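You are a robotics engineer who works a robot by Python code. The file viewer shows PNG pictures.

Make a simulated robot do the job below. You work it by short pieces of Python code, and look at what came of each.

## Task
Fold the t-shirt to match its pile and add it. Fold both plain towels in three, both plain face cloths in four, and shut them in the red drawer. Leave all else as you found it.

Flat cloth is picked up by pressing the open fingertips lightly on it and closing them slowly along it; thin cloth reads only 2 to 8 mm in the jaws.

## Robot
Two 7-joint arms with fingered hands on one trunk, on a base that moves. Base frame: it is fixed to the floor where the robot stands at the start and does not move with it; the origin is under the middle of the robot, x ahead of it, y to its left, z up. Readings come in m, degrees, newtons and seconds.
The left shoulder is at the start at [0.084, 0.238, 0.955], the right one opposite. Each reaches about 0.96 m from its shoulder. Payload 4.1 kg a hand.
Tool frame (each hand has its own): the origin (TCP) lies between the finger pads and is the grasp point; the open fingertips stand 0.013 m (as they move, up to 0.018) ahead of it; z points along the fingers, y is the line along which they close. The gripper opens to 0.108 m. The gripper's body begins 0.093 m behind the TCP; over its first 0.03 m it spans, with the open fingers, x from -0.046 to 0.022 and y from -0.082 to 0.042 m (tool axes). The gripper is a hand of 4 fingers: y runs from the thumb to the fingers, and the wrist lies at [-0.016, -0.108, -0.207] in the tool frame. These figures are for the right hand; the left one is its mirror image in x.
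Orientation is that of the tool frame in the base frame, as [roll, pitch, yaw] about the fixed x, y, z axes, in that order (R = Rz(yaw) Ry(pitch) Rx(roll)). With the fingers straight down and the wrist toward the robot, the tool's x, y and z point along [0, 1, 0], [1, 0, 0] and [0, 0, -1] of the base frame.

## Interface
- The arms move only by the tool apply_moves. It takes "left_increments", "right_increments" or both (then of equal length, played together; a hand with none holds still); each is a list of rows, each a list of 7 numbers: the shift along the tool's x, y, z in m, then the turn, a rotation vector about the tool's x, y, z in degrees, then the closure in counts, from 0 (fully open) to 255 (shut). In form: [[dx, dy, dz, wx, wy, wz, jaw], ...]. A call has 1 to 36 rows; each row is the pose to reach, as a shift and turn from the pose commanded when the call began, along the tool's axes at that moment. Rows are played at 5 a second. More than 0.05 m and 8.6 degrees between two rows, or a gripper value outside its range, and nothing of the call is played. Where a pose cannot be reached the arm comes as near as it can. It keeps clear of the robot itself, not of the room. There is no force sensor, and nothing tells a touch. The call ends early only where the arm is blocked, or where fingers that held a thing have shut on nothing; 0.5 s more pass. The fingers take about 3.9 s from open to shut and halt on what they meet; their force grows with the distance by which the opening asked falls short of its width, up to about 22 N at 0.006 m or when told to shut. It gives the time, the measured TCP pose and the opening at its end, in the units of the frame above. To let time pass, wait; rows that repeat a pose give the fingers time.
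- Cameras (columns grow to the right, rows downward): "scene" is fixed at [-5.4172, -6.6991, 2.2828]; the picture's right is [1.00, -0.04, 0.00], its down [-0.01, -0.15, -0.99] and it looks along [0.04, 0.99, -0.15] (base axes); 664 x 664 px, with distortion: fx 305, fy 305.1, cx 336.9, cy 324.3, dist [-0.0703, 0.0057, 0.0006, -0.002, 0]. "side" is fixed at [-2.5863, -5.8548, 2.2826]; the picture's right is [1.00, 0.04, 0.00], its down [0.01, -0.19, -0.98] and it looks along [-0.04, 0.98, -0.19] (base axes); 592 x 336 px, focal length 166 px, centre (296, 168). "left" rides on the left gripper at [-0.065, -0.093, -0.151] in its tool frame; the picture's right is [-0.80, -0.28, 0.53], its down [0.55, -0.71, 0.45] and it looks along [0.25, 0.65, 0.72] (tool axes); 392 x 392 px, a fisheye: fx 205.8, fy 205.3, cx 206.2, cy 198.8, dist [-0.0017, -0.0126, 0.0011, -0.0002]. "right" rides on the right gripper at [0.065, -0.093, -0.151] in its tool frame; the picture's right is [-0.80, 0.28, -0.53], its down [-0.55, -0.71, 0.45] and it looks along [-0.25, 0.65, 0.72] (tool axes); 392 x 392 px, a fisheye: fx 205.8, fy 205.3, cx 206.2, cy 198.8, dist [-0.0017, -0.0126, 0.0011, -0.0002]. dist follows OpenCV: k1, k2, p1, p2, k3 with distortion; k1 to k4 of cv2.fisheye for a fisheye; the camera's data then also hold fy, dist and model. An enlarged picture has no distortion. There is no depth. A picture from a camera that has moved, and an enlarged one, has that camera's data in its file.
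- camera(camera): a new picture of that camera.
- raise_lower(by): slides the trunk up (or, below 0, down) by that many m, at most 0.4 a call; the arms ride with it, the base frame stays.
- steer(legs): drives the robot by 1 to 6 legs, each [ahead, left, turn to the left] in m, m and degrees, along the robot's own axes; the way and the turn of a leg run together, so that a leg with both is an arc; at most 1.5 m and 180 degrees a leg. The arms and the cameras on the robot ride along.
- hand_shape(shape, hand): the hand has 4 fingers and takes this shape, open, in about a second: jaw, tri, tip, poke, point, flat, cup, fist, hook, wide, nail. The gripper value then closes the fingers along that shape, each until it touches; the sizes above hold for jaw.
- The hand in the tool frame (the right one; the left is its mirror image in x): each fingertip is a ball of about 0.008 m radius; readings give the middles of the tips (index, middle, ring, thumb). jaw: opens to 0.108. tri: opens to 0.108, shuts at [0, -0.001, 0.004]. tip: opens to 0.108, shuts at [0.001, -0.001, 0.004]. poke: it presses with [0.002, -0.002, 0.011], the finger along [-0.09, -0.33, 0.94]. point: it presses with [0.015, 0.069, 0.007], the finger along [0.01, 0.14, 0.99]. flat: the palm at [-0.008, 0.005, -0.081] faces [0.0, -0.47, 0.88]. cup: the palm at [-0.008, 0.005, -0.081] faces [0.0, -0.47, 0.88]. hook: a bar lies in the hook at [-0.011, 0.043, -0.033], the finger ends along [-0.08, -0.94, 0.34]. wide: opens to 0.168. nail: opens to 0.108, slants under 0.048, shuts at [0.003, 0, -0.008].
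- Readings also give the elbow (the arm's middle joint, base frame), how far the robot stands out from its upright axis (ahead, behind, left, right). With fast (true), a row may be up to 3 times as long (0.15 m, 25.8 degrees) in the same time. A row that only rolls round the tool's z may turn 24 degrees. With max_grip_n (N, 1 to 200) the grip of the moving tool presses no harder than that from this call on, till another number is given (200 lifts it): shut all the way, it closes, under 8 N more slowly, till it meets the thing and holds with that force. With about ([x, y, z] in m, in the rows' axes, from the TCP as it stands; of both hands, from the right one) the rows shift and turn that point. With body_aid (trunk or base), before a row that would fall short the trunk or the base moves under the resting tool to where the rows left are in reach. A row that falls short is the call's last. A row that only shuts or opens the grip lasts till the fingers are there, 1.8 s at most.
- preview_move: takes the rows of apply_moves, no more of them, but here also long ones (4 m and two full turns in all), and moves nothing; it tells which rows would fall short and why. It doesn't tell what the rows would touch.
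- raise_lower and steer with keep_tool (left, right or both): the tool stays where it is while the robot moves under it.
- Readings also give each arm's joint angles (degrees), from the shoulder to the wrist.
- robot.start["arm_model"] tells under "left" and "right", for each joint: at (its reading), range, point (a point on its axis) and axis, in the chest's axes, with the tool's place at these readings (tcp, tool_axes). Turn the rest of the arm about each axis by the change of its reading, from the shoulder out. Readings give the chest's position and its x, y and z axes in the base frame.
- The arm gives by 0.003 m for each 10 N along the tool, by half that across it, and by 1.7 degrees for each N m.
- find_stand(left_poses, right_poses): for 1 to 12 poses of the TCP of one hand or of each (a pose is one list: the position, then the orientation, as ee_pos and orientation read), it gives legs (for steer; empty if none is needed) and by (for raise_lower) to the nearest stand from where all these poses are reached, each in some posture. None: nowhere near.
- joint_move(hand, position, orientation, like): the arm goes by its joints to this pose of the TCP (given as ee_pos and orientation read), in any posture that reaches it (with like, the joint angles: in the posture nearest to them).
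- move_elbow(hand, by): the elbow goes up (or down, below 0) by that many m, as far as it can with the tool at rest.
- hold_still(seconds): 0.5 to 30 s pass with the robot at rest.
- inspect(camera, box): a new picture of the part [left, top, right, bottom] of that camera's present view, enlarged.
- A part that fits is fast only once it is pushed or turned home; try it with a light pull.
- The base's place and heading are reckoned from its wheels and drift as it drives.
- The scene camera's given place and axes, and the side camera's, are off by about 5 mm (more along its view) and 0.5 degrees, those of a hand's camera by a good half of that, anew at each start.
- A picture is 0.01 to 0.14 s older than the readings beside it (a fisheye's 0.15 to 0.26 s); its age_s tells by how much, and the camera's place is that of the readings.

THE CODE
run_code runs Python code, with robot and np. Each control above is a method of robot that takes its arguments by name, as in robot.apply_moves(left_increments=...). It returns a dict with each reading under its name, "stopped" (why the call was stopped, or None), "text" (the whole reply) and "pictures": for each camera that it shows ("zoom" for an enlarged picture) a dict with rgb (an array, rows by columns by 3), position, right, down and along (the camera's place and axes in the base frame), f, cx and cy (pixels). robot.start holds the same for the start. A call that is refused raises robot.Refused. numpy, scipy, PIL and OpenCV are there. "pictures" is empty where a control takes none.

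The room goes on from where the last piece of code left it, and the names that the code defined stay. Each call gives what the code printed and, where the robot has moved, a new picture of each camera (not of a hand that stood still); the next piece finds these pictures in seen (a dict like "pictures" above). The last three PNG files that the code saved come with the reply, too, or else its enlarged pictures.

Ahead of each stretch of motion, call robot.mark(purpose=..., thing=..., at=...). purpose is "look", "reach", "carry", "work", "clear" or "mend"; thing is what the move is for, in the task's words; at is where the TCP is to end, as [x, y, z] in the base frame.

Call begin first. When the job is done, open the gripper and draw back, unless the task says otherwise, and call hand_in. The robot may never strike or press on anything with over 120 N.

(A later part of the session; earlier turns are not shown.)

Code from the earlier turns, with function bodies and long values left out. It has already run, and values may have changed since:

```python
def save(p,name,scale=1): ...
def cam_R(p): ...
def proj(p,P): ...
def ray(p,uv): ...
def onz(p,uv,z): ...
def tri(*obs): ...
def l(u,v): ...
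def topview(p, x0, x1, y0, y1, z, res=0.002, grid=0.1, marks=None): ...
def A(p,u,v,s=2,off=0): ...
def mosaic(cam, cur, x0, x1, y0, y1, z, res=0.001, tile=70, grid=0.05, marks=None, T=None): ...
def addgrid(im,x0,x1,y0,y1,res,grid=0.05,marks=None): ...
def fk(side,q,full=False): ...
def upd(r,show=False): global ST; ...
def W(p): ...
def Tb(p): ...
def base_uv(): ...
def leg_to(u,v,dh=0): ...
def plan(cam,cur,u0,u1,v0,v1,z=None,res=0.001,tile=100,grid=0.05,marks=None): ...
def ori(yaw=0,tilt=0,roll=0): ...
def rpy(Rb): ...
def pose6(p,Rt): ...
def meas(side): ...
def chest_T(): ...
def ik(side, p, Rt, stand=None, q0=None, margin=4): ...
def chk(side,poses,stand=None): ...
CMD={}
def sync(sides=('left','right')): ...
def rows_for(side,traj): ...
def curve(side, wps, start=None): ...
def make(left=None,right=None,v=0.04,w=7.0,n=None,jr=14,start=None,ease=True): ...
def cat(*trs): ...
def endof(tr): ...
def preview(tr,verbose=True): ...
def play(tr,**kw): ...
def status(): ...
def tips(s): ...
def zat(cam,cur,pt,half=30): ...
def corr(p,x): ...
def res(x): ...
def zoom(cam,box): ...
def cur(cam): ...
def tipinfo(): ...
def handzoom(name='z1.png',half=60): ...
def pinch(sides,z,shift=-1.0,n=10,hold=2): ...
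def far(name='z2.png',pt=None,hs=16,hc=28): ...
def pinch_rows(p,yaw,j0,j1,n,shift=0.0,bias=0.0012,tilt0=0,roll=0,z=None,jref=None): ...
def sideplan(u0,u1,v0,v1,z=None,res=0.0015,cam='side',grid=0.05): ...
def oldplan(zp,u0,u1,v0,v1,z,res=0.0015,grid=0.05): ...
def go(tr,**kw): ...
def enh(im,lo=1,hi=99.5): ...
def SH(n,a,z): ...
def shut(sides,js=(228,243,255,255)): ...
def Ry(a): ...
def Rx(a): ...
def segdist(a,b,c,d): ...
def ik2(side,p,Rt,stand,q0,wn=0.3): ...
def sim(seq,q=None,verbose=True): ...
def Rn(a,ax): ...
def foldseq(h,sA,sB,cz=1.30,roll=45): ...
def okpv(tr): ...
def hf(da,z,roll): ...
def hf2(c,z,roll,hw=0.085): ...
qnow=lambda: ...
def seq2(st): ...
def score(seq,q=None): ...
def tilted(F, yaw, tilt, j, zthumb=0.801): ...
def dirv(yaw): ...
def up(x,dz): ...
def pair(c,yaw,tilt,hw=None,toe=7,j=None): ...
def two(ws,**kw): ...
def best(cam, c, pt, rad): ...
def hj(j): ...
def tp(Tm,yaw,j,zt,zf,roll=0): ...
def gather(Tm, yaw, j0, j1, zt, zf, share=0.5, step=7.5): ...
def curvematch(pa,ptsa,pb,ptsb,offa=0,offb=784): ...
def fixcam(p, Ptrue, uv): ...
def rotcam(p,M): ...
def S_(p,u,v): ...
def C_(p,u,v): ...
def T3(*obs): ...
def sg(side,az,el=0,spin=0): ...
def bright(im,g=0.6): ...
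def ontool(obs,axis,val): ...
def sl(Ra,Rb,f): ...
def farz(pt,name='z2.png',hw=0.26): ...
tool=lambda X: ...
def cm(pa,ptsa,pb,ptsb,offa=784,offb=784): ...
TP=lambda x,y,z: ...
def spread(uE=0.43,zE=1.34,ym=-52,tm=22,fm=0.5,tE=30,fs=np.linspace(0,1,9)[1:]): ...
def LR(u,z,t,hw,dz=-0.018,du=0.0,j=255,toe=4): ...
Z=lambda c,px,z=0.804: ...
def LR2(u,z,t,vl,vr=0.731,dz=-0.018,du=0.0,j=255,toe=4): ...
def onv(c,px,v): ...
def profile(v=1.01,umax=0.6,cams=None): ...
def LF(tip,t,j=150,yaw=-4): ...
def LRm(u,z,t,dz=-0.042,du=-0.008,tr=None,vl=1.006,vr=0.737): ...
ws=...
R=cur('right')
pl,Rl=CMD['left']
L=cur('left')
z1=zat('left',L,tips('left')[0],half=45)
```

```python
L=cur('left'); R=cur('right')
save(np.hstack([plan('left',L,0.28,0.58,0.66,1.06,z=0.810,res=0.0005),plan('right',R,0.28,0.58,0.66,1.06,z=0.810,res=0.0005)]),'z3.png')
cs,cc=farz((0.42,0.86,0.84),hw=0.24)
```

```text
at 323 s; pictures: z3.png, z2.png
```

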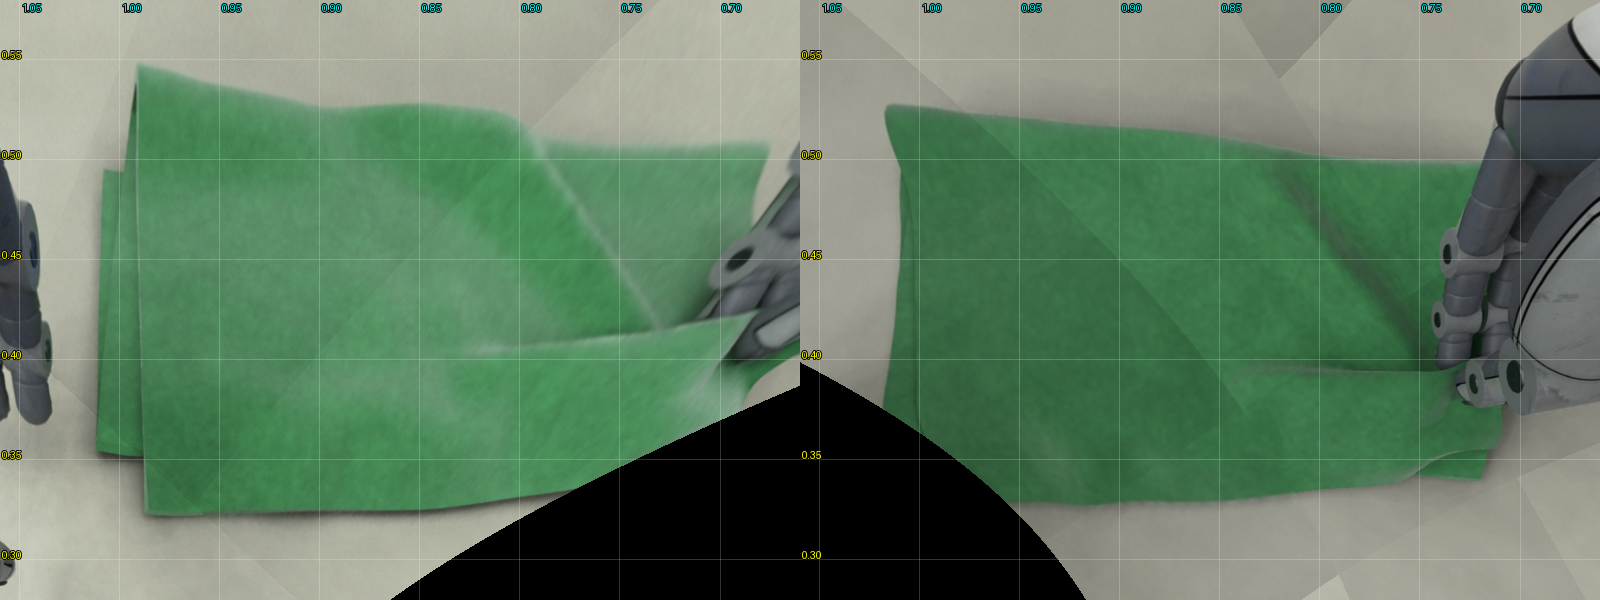

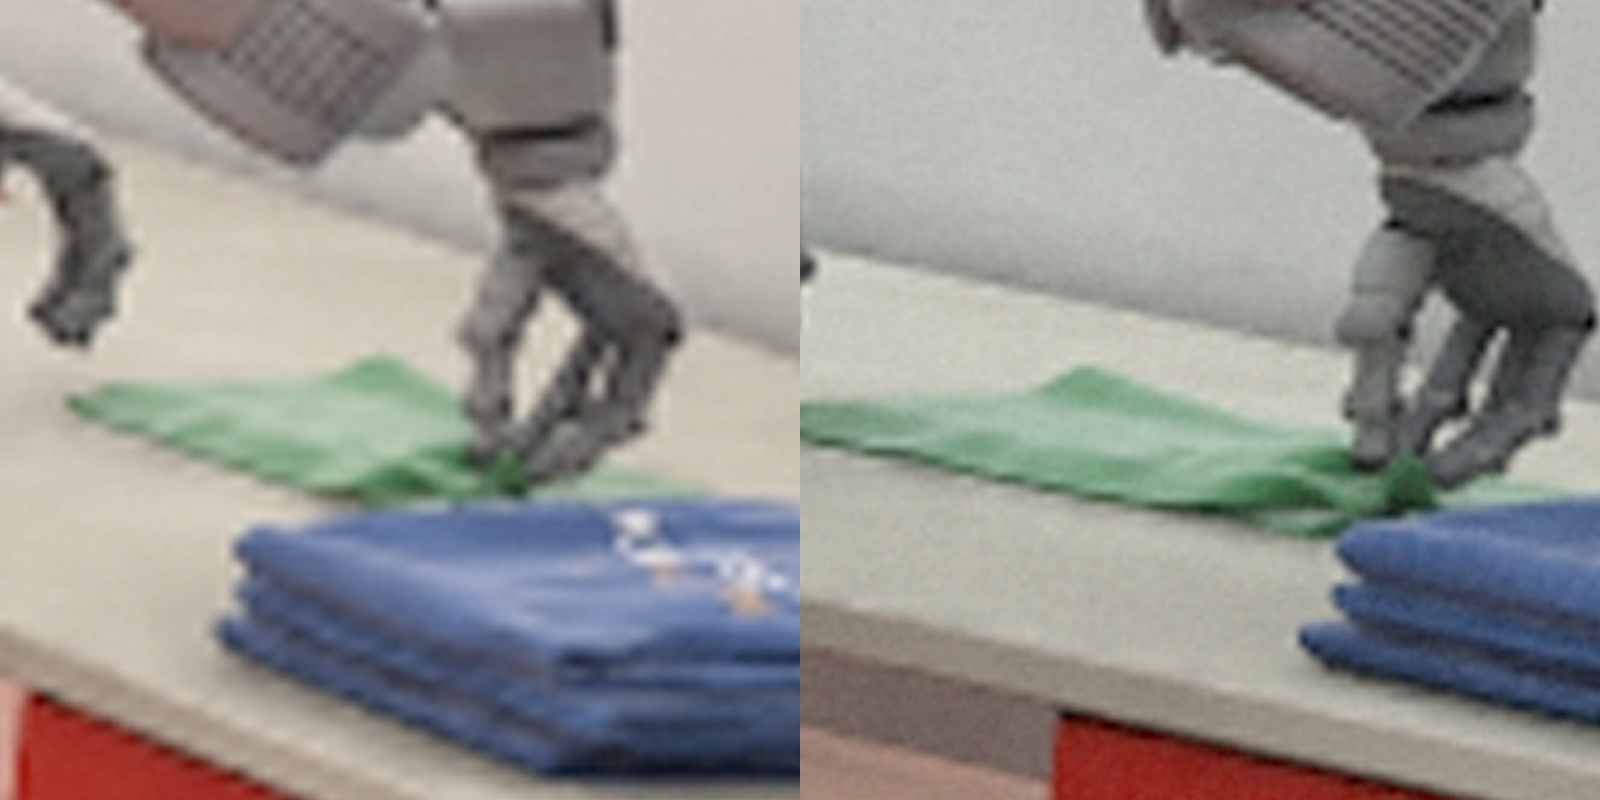

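```python
robot.mark(purpose='clear',thing='green towel',at=[float(x) for x in W([0.37,0.73,0.87])])
pl,Rl=CMD['left']
r=go(make(right=[((0.389,0.733,0.838),ori(0,-12),215),((0.387,0.733,0.843),ori(0,-3),170),((0.38,0.73,0.868),ori(0,0),150)],left=[(pl+[0,0,0.01],Rl,130),(pl+[0,0,0.025],Rl,130),(pl+[0,0,0.05],Rl,130)],v=0.015,w=4,jr=14))
L=cur('left'); R=cur('right'); save(np.hstack([bright(L['rgb'],.7),bright(R['rgb'],.7)]),'z1.png',2)
save(np.hstack([plan('left',L,0.28,0.58,0.66,1.06,z=0.812,res=0.0005),plan('right',R,0.28,0.58,0.66,1.06,z=0.812,res=0.0005)]),'z3.png')
cs,cc=farz((0.0,0.31,0.72),hw=0.3)
```

```text
left t=325 [0.3257 1.0469 0.8873] err [0.0008 0.0019 0.0003] 0.2deg gap 0.0517 q [ 51.  56. -81. 111.  22. -60.  83.] elb [0.03 1.34 1.18]
right t=325 [0.3799 0.7289 0.869 ] err [-0.0001 -0.0011  0.001 ] 0.3deg gap 0.0413 q [ 42.  32. -60.  95.  18. -73.  69.] elb [0.05 0.45 1.07]
at 325 s; pictures: scene, right, left, side, z1.png, z3.png, z2.png
```

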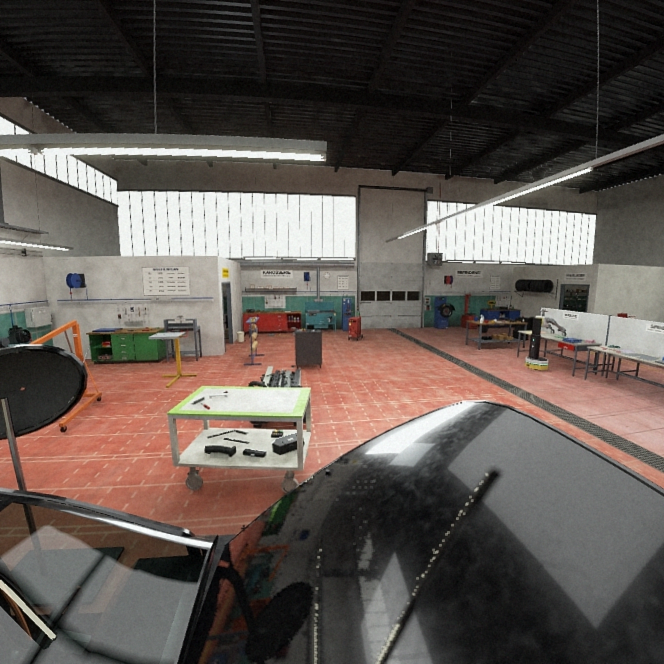

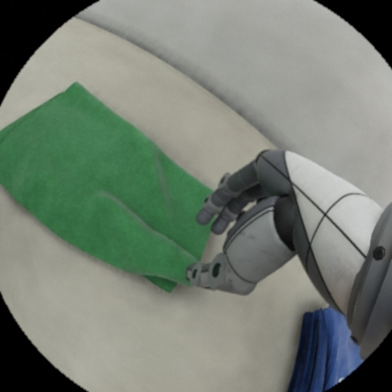

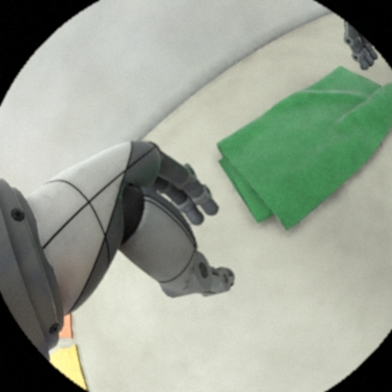

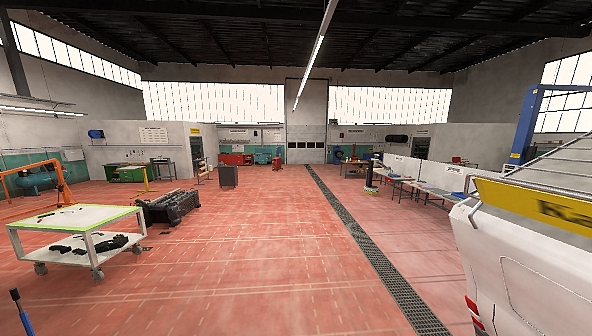

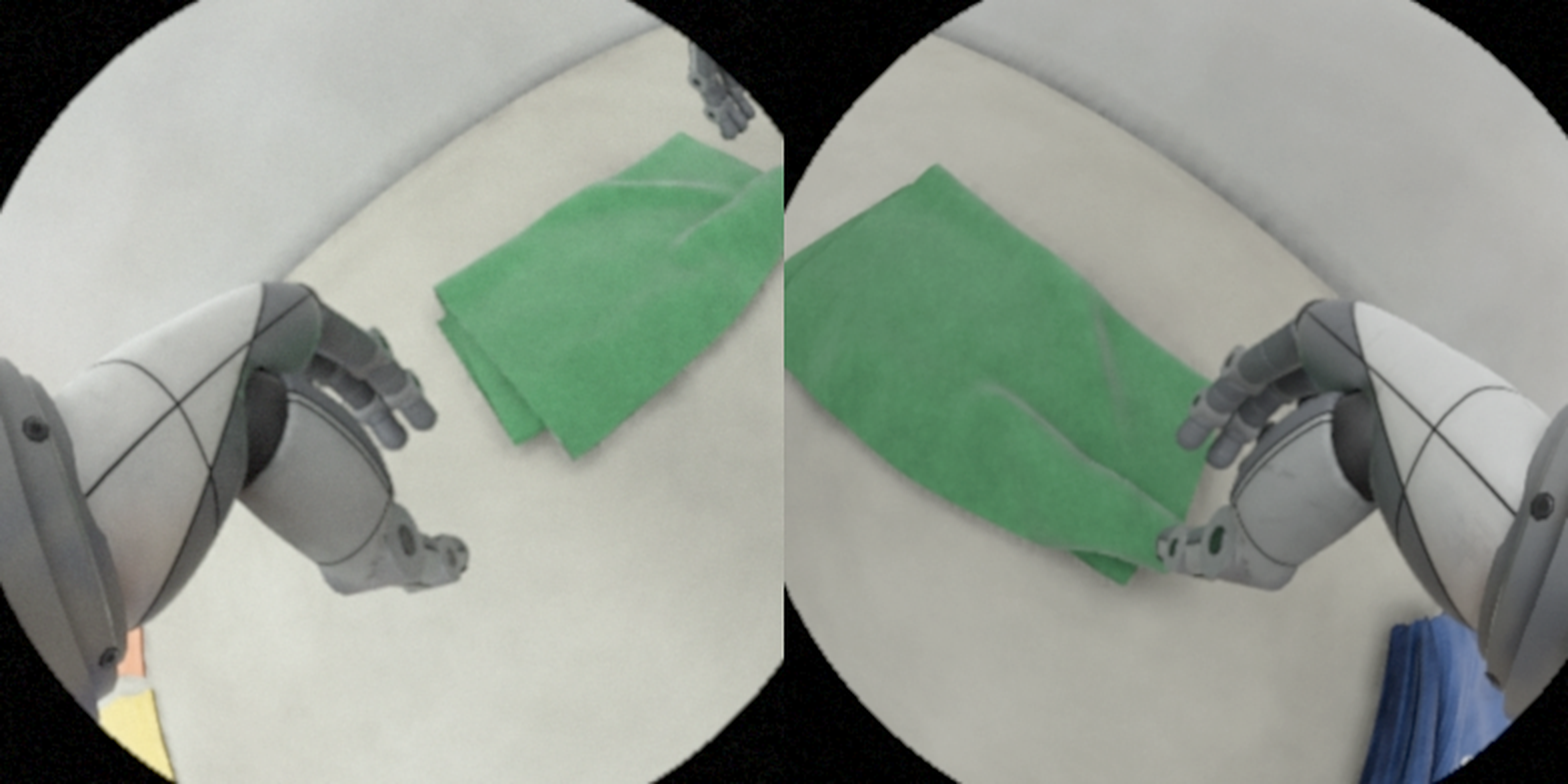

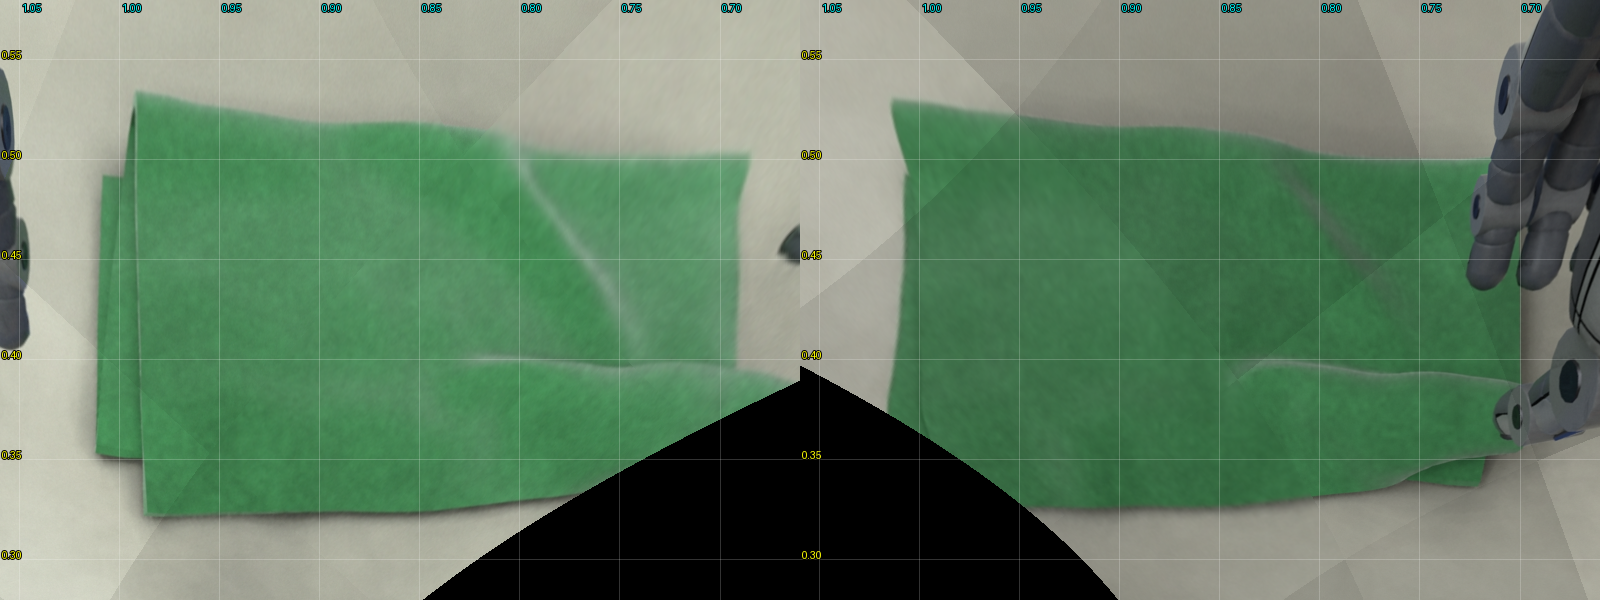

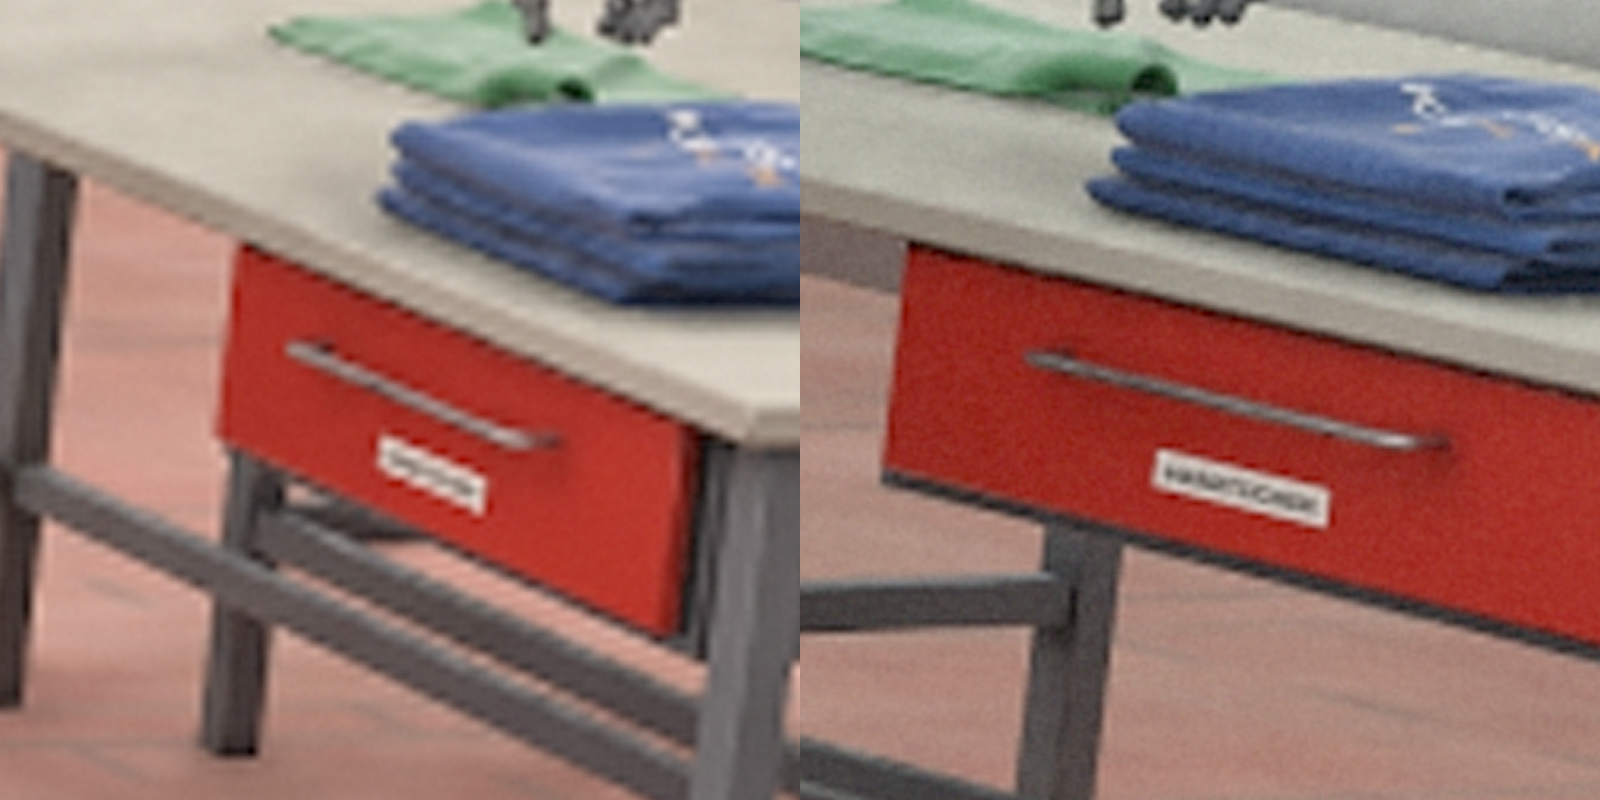

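```python
zl=zoom('left',[235,150,345,260]); zr=zoom('right',[0,150,110,260]); zr2=zoom('right',[120,220,220,320])
save(np.hstack([bright(zl['rgb'],.6),bright(zr['rgb'],.6)]),'z1.png',2); save(bright(zr2['rgb'],.6),'z3.png',2)
cs,cc=farz((0.34,0.87,0.82),hw=0.17)
```

```text
at 325 s; pictures: z1.png, z3.png, z2.png
```

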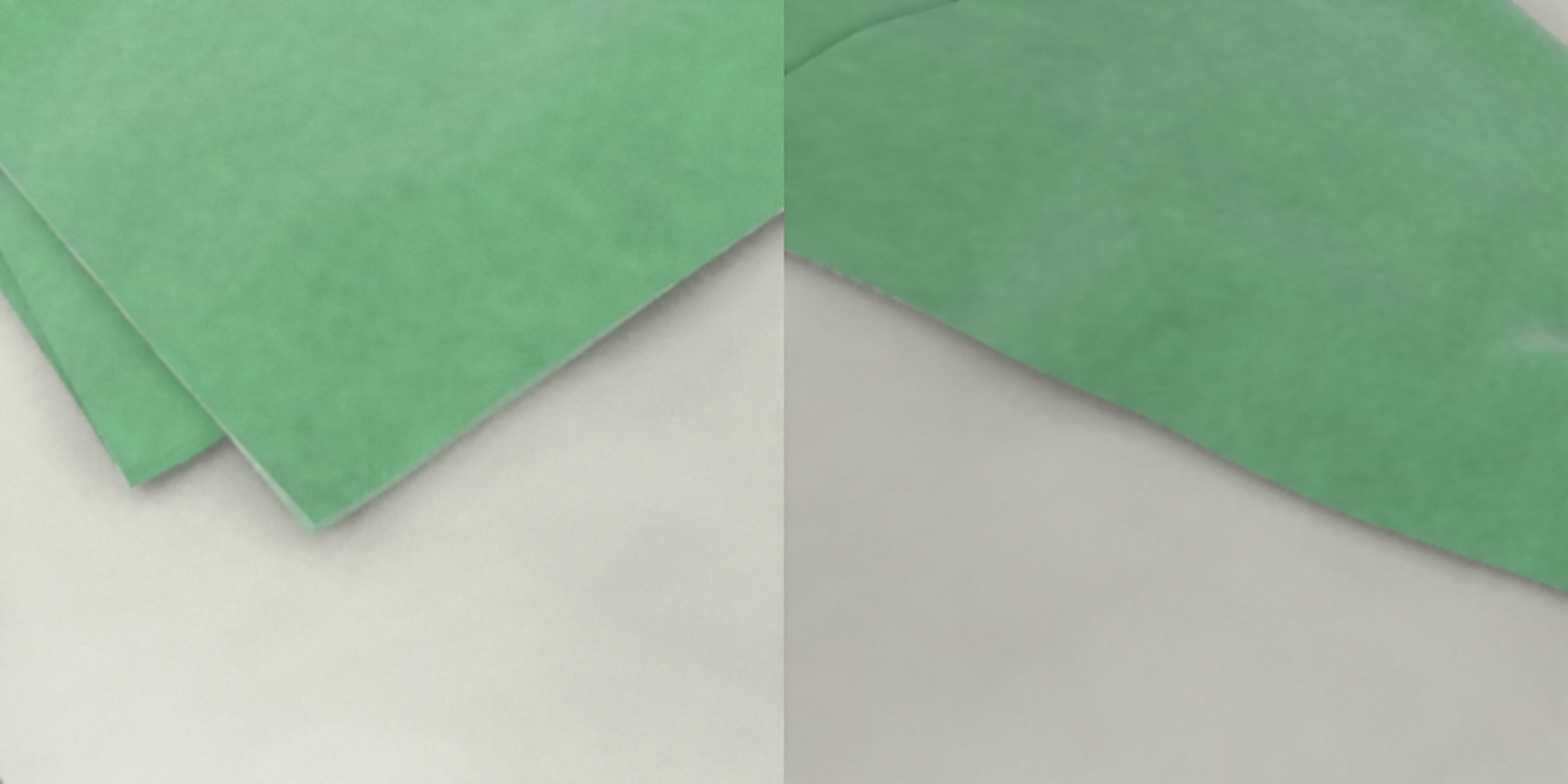

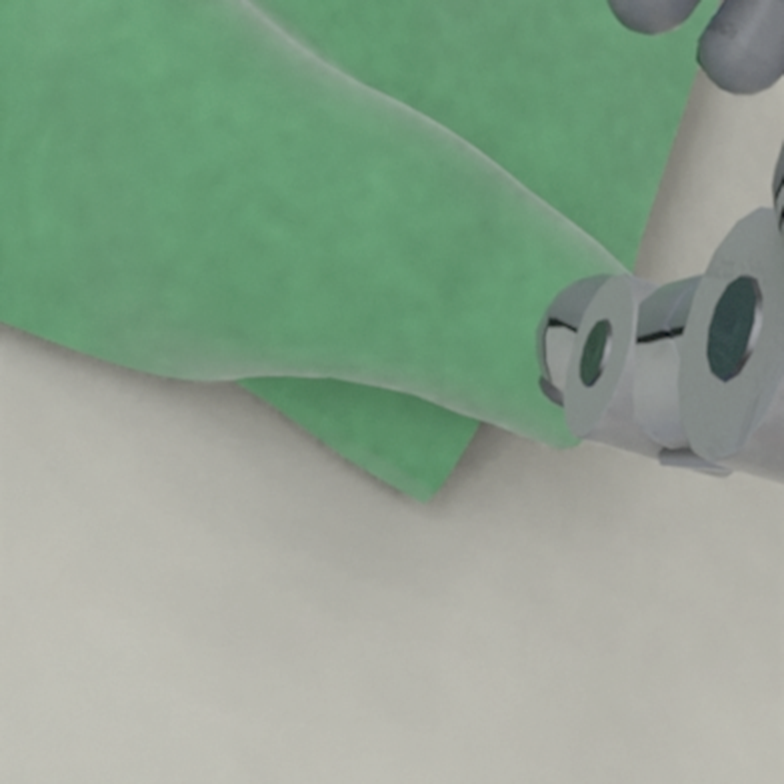

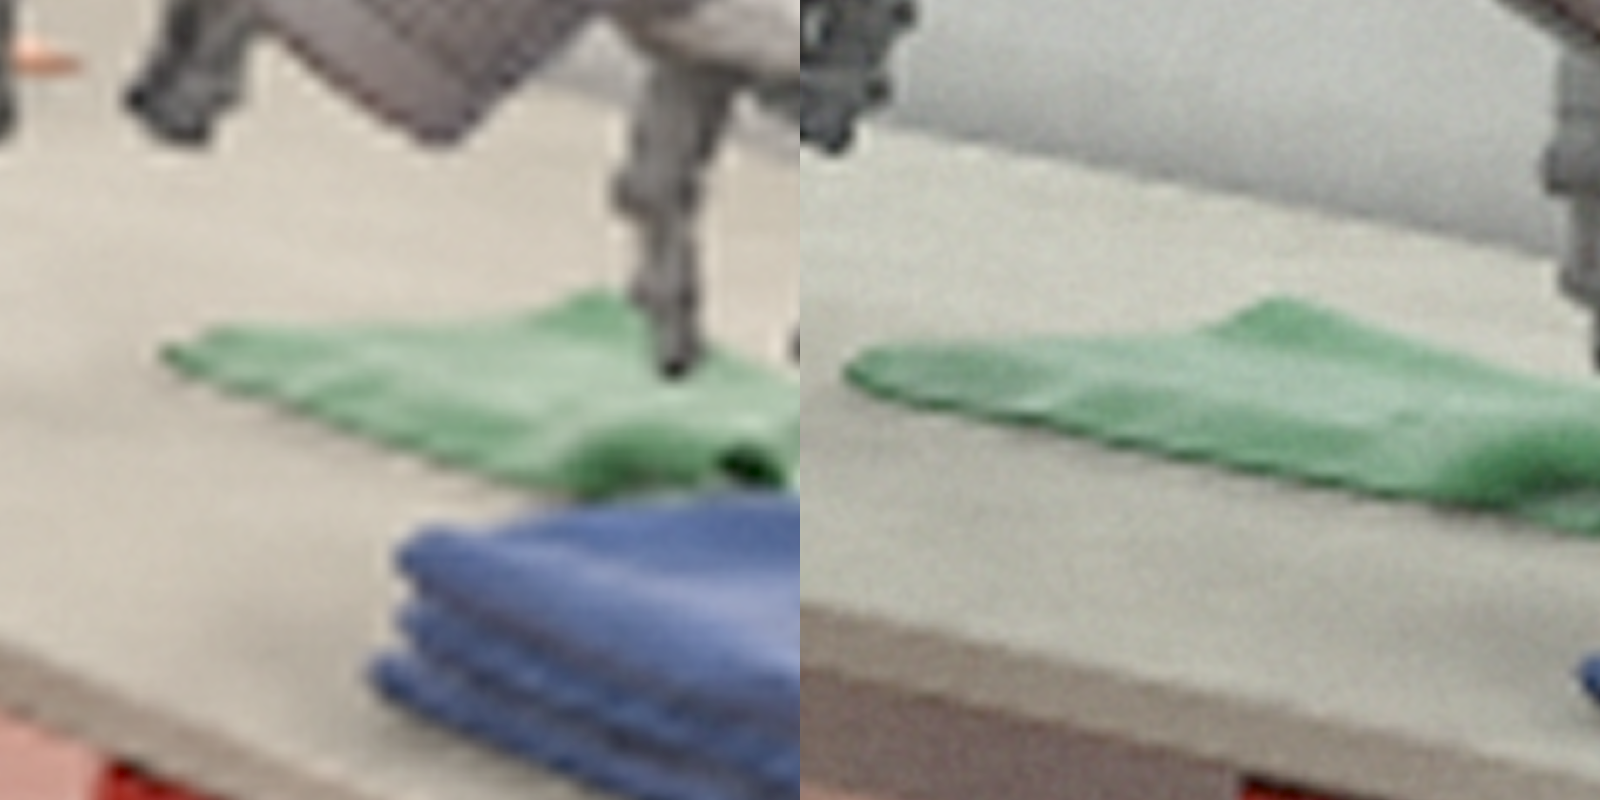

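```python
def thumbat(T,yaw,tilt,j,side='right',roll=0):
    R_=ori(yaw,tilt,roll); xo=-0.007*(1-j/255)*(1 if side=='right' else -1)
    return (np.array(T)-R_@[xo,-hj(j),0.003],R_,j)
zr_old=zr2
w=thumbat((0.312,0.712,0.815),4,36,140)
robot.mark(purpose='mend',thing='green towel',at=[float(x) for x in W(w[0])])
r=go(make(right=[((0.35,0.722,0.872),ori(2,20),145),w],v=0.025,w=6))
R=cur('right'); zr=zat('right',R,(0.35,0.72,0.82),half=55); save(bright(zr['rgb'],.55),'z1.png',2)
cs,cc=farz((0.35,0.72,0.82),hw=0.10)
```

```text
left t=327 [0.3256 1.0467 0.8871] err [0.0008 0.0017 0.0001] 0.2deg gap 0.0517 q [ 51.  56. -81. 111.  22. -60.  83.] elb [0.03 1.34 1.18]
right t=327 [0.3354 0.716  0.8364] err [-0.0008 -0.0009 -0.    ] 0.5deg gap 0.0473 q [ 22.  34. -62.  92. -45. -51.  97.] elb [-0.07  0.42  1.  ]
at 327 s; pictures: scene, right, side, z1.png, z2.png
```

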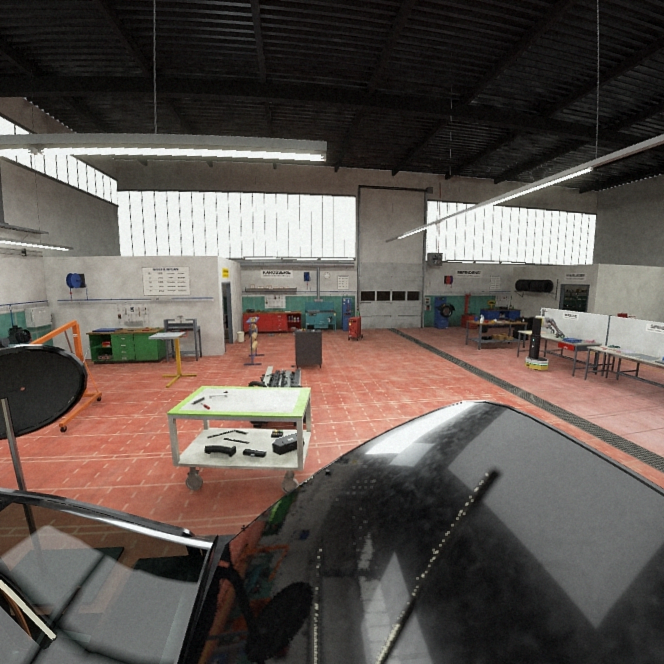

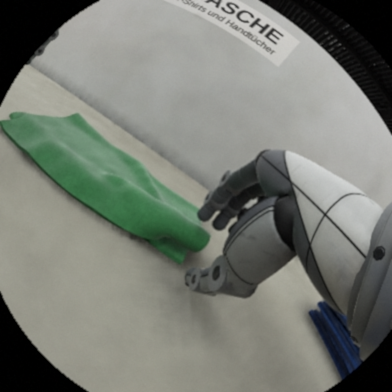

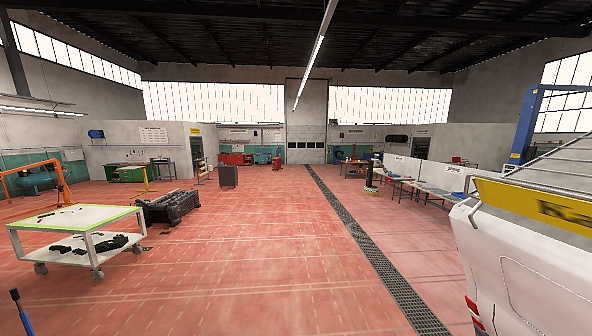

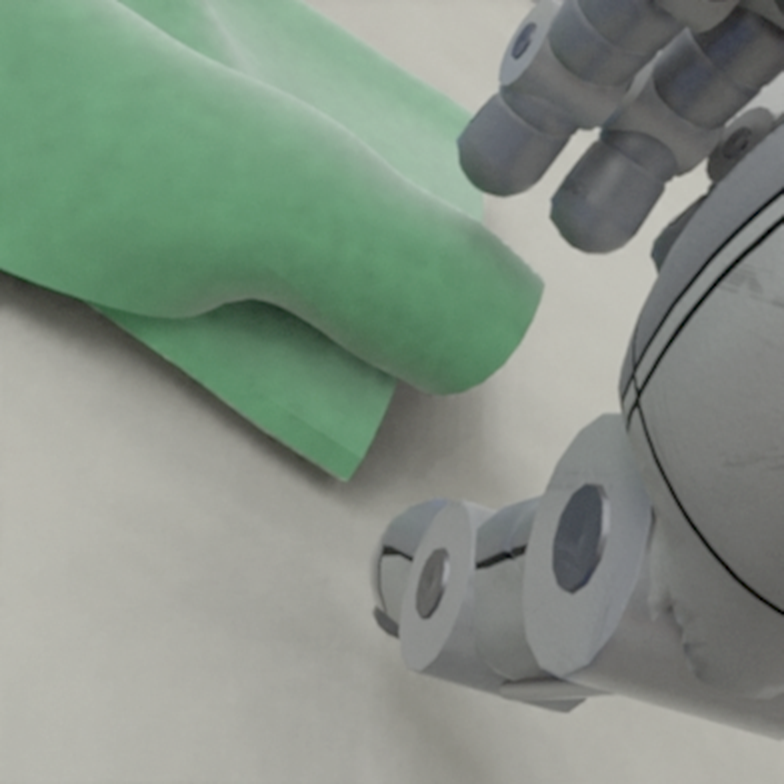

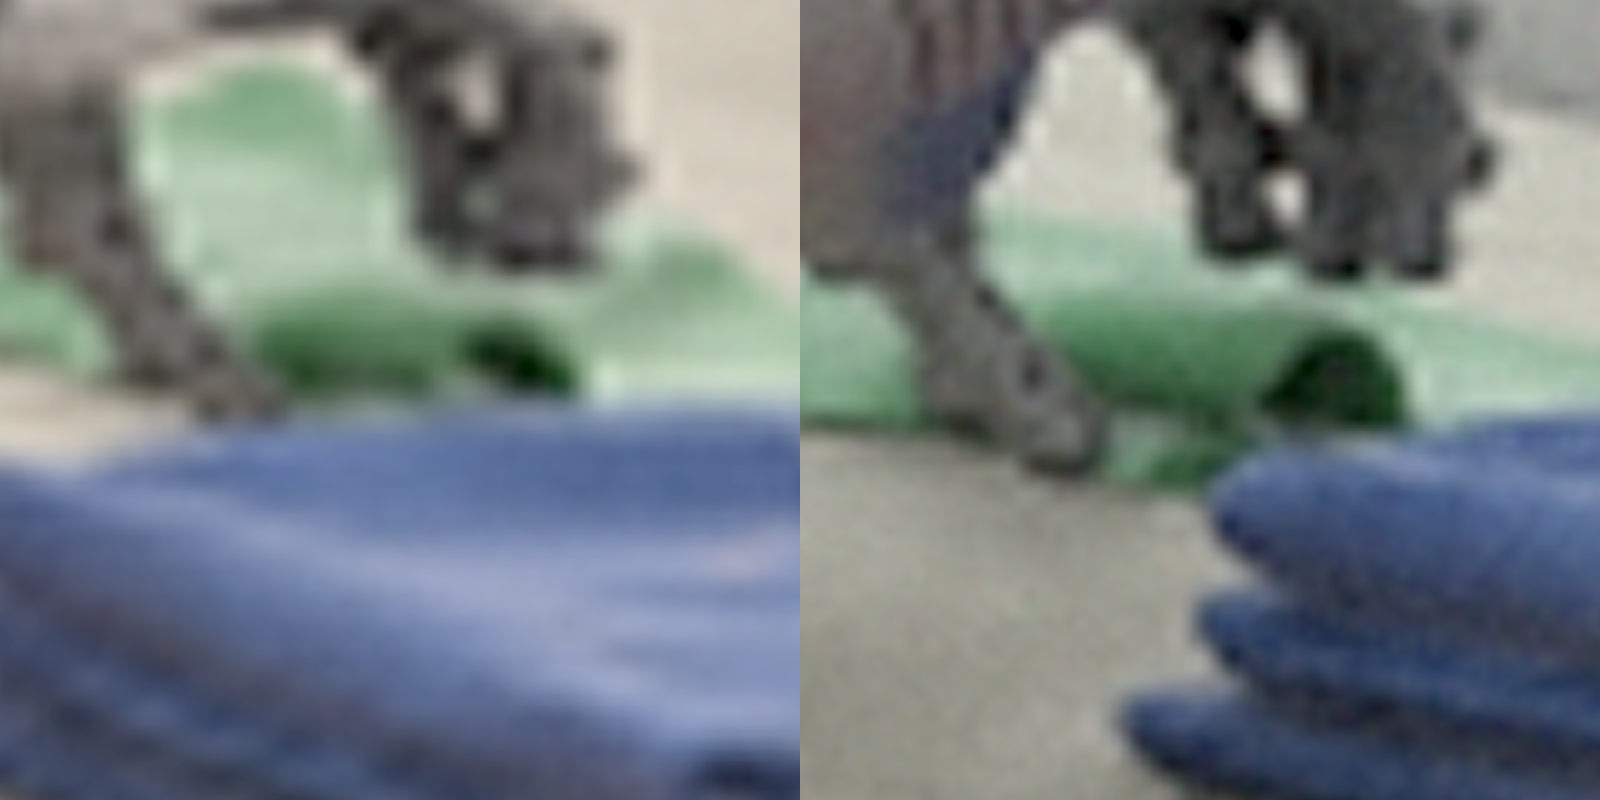

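```python
gr=np.array([0.372,0.723,0.831]); Rr=ori(0,2)
lf=lambda u,v,z,j=205,t=-14:(np.array([u,v,z+0.008])-ori(-4,t)@[0,hj(j),0.004],ori(-4,t),j)
robot.mark(purpose='mend',thing='green towel',at=[float(x) for x in W(gr)])
t1=make(right=[((0.350,0.720,0.866),ori(2,20),135),(gr+[-0.002,0,0.028],Rr,130),(gr,Rr,130)],left=[(np.array([0.338,1.01,0.887]),ori(-4,-6),165),lf(0.378,0.958,0.845),lf(0.378,0.955,0.8125)],v=0.022,w=6)
t2={'right':[(gr,Rr,j) for j in (170,215,255,255)],'left':[t1['left'][-1]]*4}
r=go(cat(t1,t2)); tipinfo(); handzoom(half=70)
```

```text
left t=332 [0.3623 0.9583 0.8296] err [0.0013 0.0021 0.0007] 0.2deg gap 0.0216 q [ 60.  38. -84.  90.  44. -60.  74.] elb [0.1  1.23 1.16]
right t=332 [0.3718 0.7217 0.8317] err [-0.0002 -0.0013  0.0007] 0.3deg gap 0.0122 q [ 39.  32. -62.  93.  12. -68.  71.] elb [0.03 0.45 1.06]
left tips z [0.8137 0.8134 0.8174 0.8236] tool [ 0.0181  0.0037  0.0182  0.004   0.0191 -0.0003 -0.0187  0.0025]
right tips z [0.8208 0.8217 0.8246 0.8232] tool [ 0.0118  0.0032  0.0119  0.0024  0.0088 -0.0005 -0.0051  0.0003]
at 332 s; pictures: scene, right, left, side, z1.png
```

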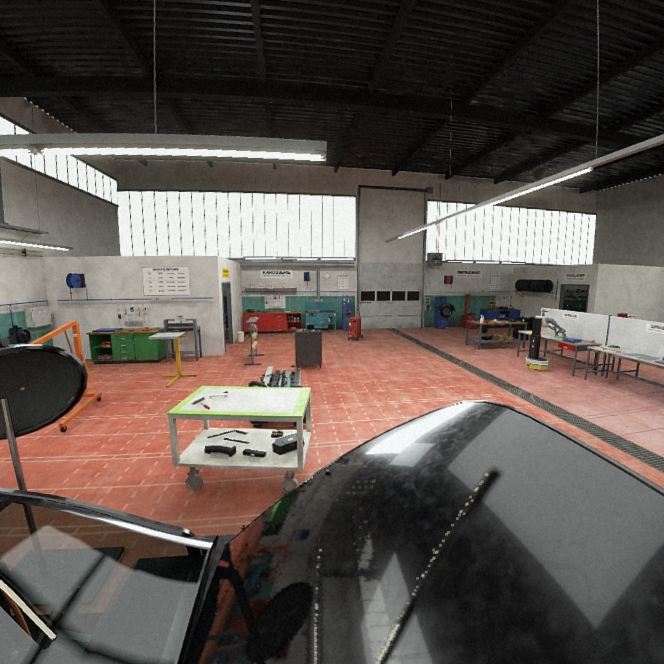

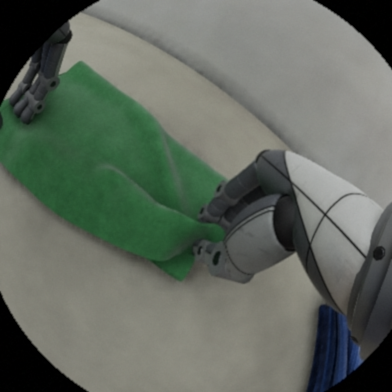

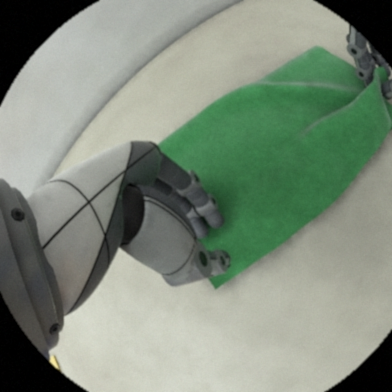

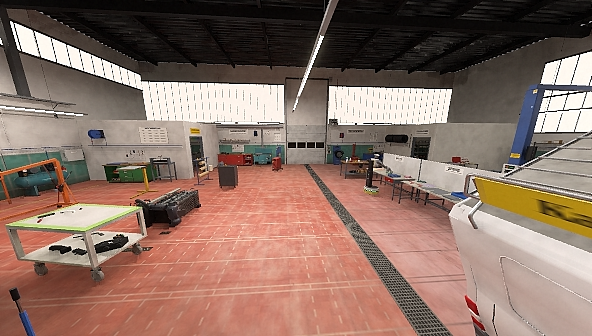

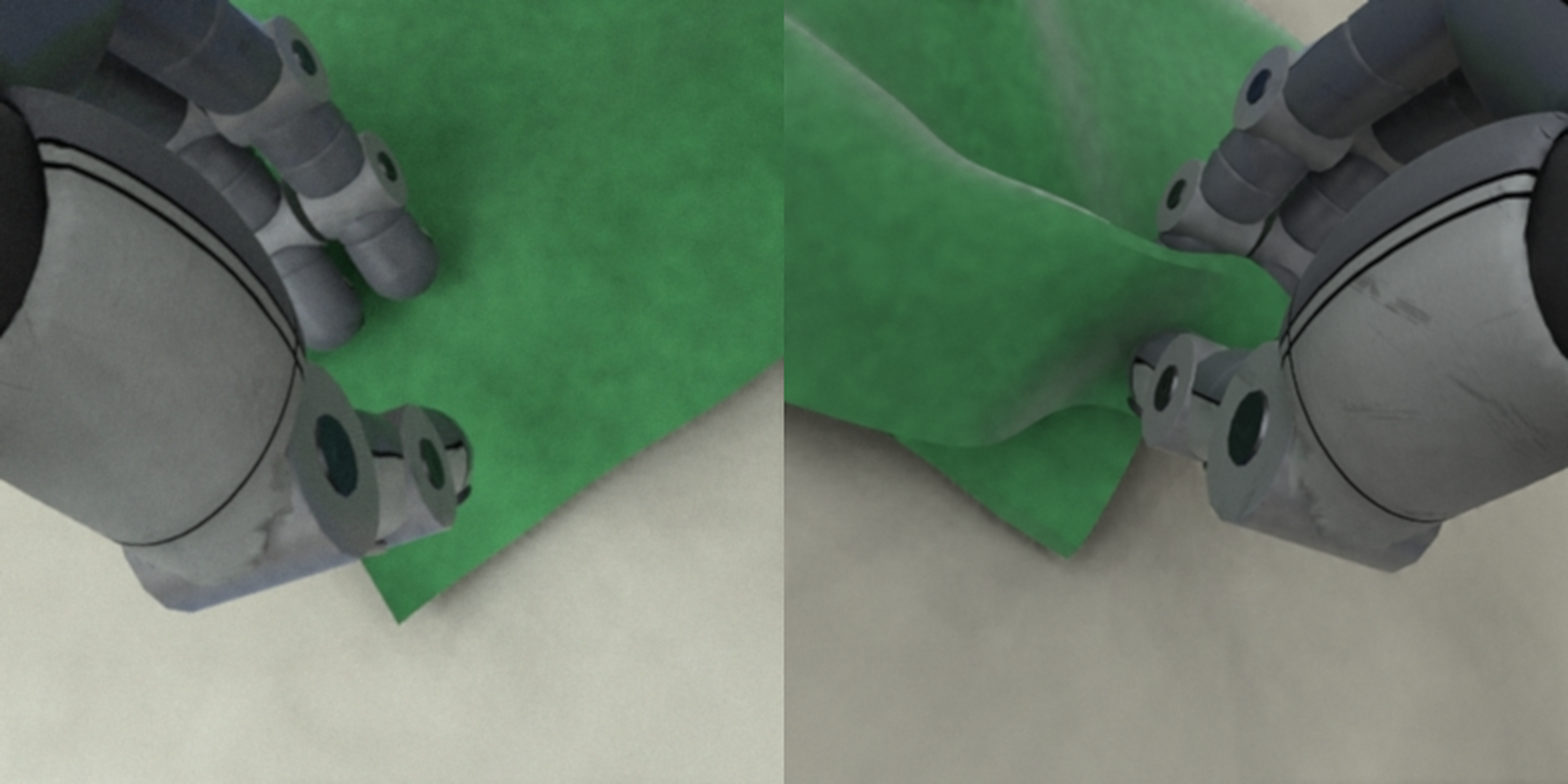

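```python
robot.mark(purpose='mend',thing='green towel',at=[float(x) for x in W([0.04,0.84,0.83])])
r=go(make(left=[lf(0.376,0.955,0.8100)],right=[(gr+[-0.004,0,0.028],ori(0,-12),255)],v=0.012,w=5)); tipinfo()
r=upd(robot.steer(legs=[leg_to(-0.585,0.841)])); print(r['stopped'],base_uv())
zl_,zr_=CMD['left'][0][2],CMD['right'][0][2]; sync(); status(); tipinfo()
L=cur('left'); R=cur('right')
save(np.hstack([plan('left',L,-0.06,0.30,0.66,1.06,z=0.803,res=0.0005),plan('right',R,-0.06,0.30,0.66,1.06,z=0.803,res=0.0005)]),'z3.png')
cs,cc=farz((0.08,0.84,0.82),hw=0.22)
```

```text
left t=333 [0.3607 0.9581 0.8271] err [0.0017 0.0019 0.0007] 0.2deg gap 0.0221 q [ 59.  38. -84.  90.  43. -60.  74.] elb [0.1  1.23 1.16]
right t=333 [0.3677 0.7212 0.8595] err [-0.0003 -0.0018  0.0005] 0.3deg gap 0.0049 q [ 46.  32. -59.  92.  33. -77.  64.] elb [0.06 0.46 1.09]
left tips z [0.8112 0.8109 0.8149 0.8211] tool [ 0.0181  0.0037  0.0182  0.004   0.0191 -0.0003 -0.0187  0.0025]
right tips z [0.8456 0.8457 0.8513 0.8507] tool [ 0.0096  0.0039  0.0099  0.0039  0.0051 -0.0007 -0.0052  0.0019]
None (np.float64(-0.5800312207814988), np.float64(0.8395135215818291), np.float64(-0.5))
left t=336 [0.0869 0.9537 0.8269] err [0. 0. 0.] 0.0deg gap 0.0203 q [ 59.  38. -84.  90.  43. -60.  74.] elb [-0.17  1.23  1.16]
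right t=336 [0.091  0.7169 0.8593] err [0. 0. 0.] 0.0deg gap 0.0049 q [ 46.  32. -59.  92.  33. -77.  64.] elb [-0.22  0.46  1.09]
left tips z [0.8094 0.8107 0.8147 0.8209] tool [ 0.018   0.0053  0.0182  0.004   0.0191 -0.0003 -0.0187  0.0025]
right tips z [0.8454 0.8452 0.8509 0.8505] tool [ 0.0096  0.0039  0.0104  0.0041  0.0041 -0.0003 -0.0052  0.0019]
at 336 s; pictures: scene, right, left, side, z3.png, z2.png
```

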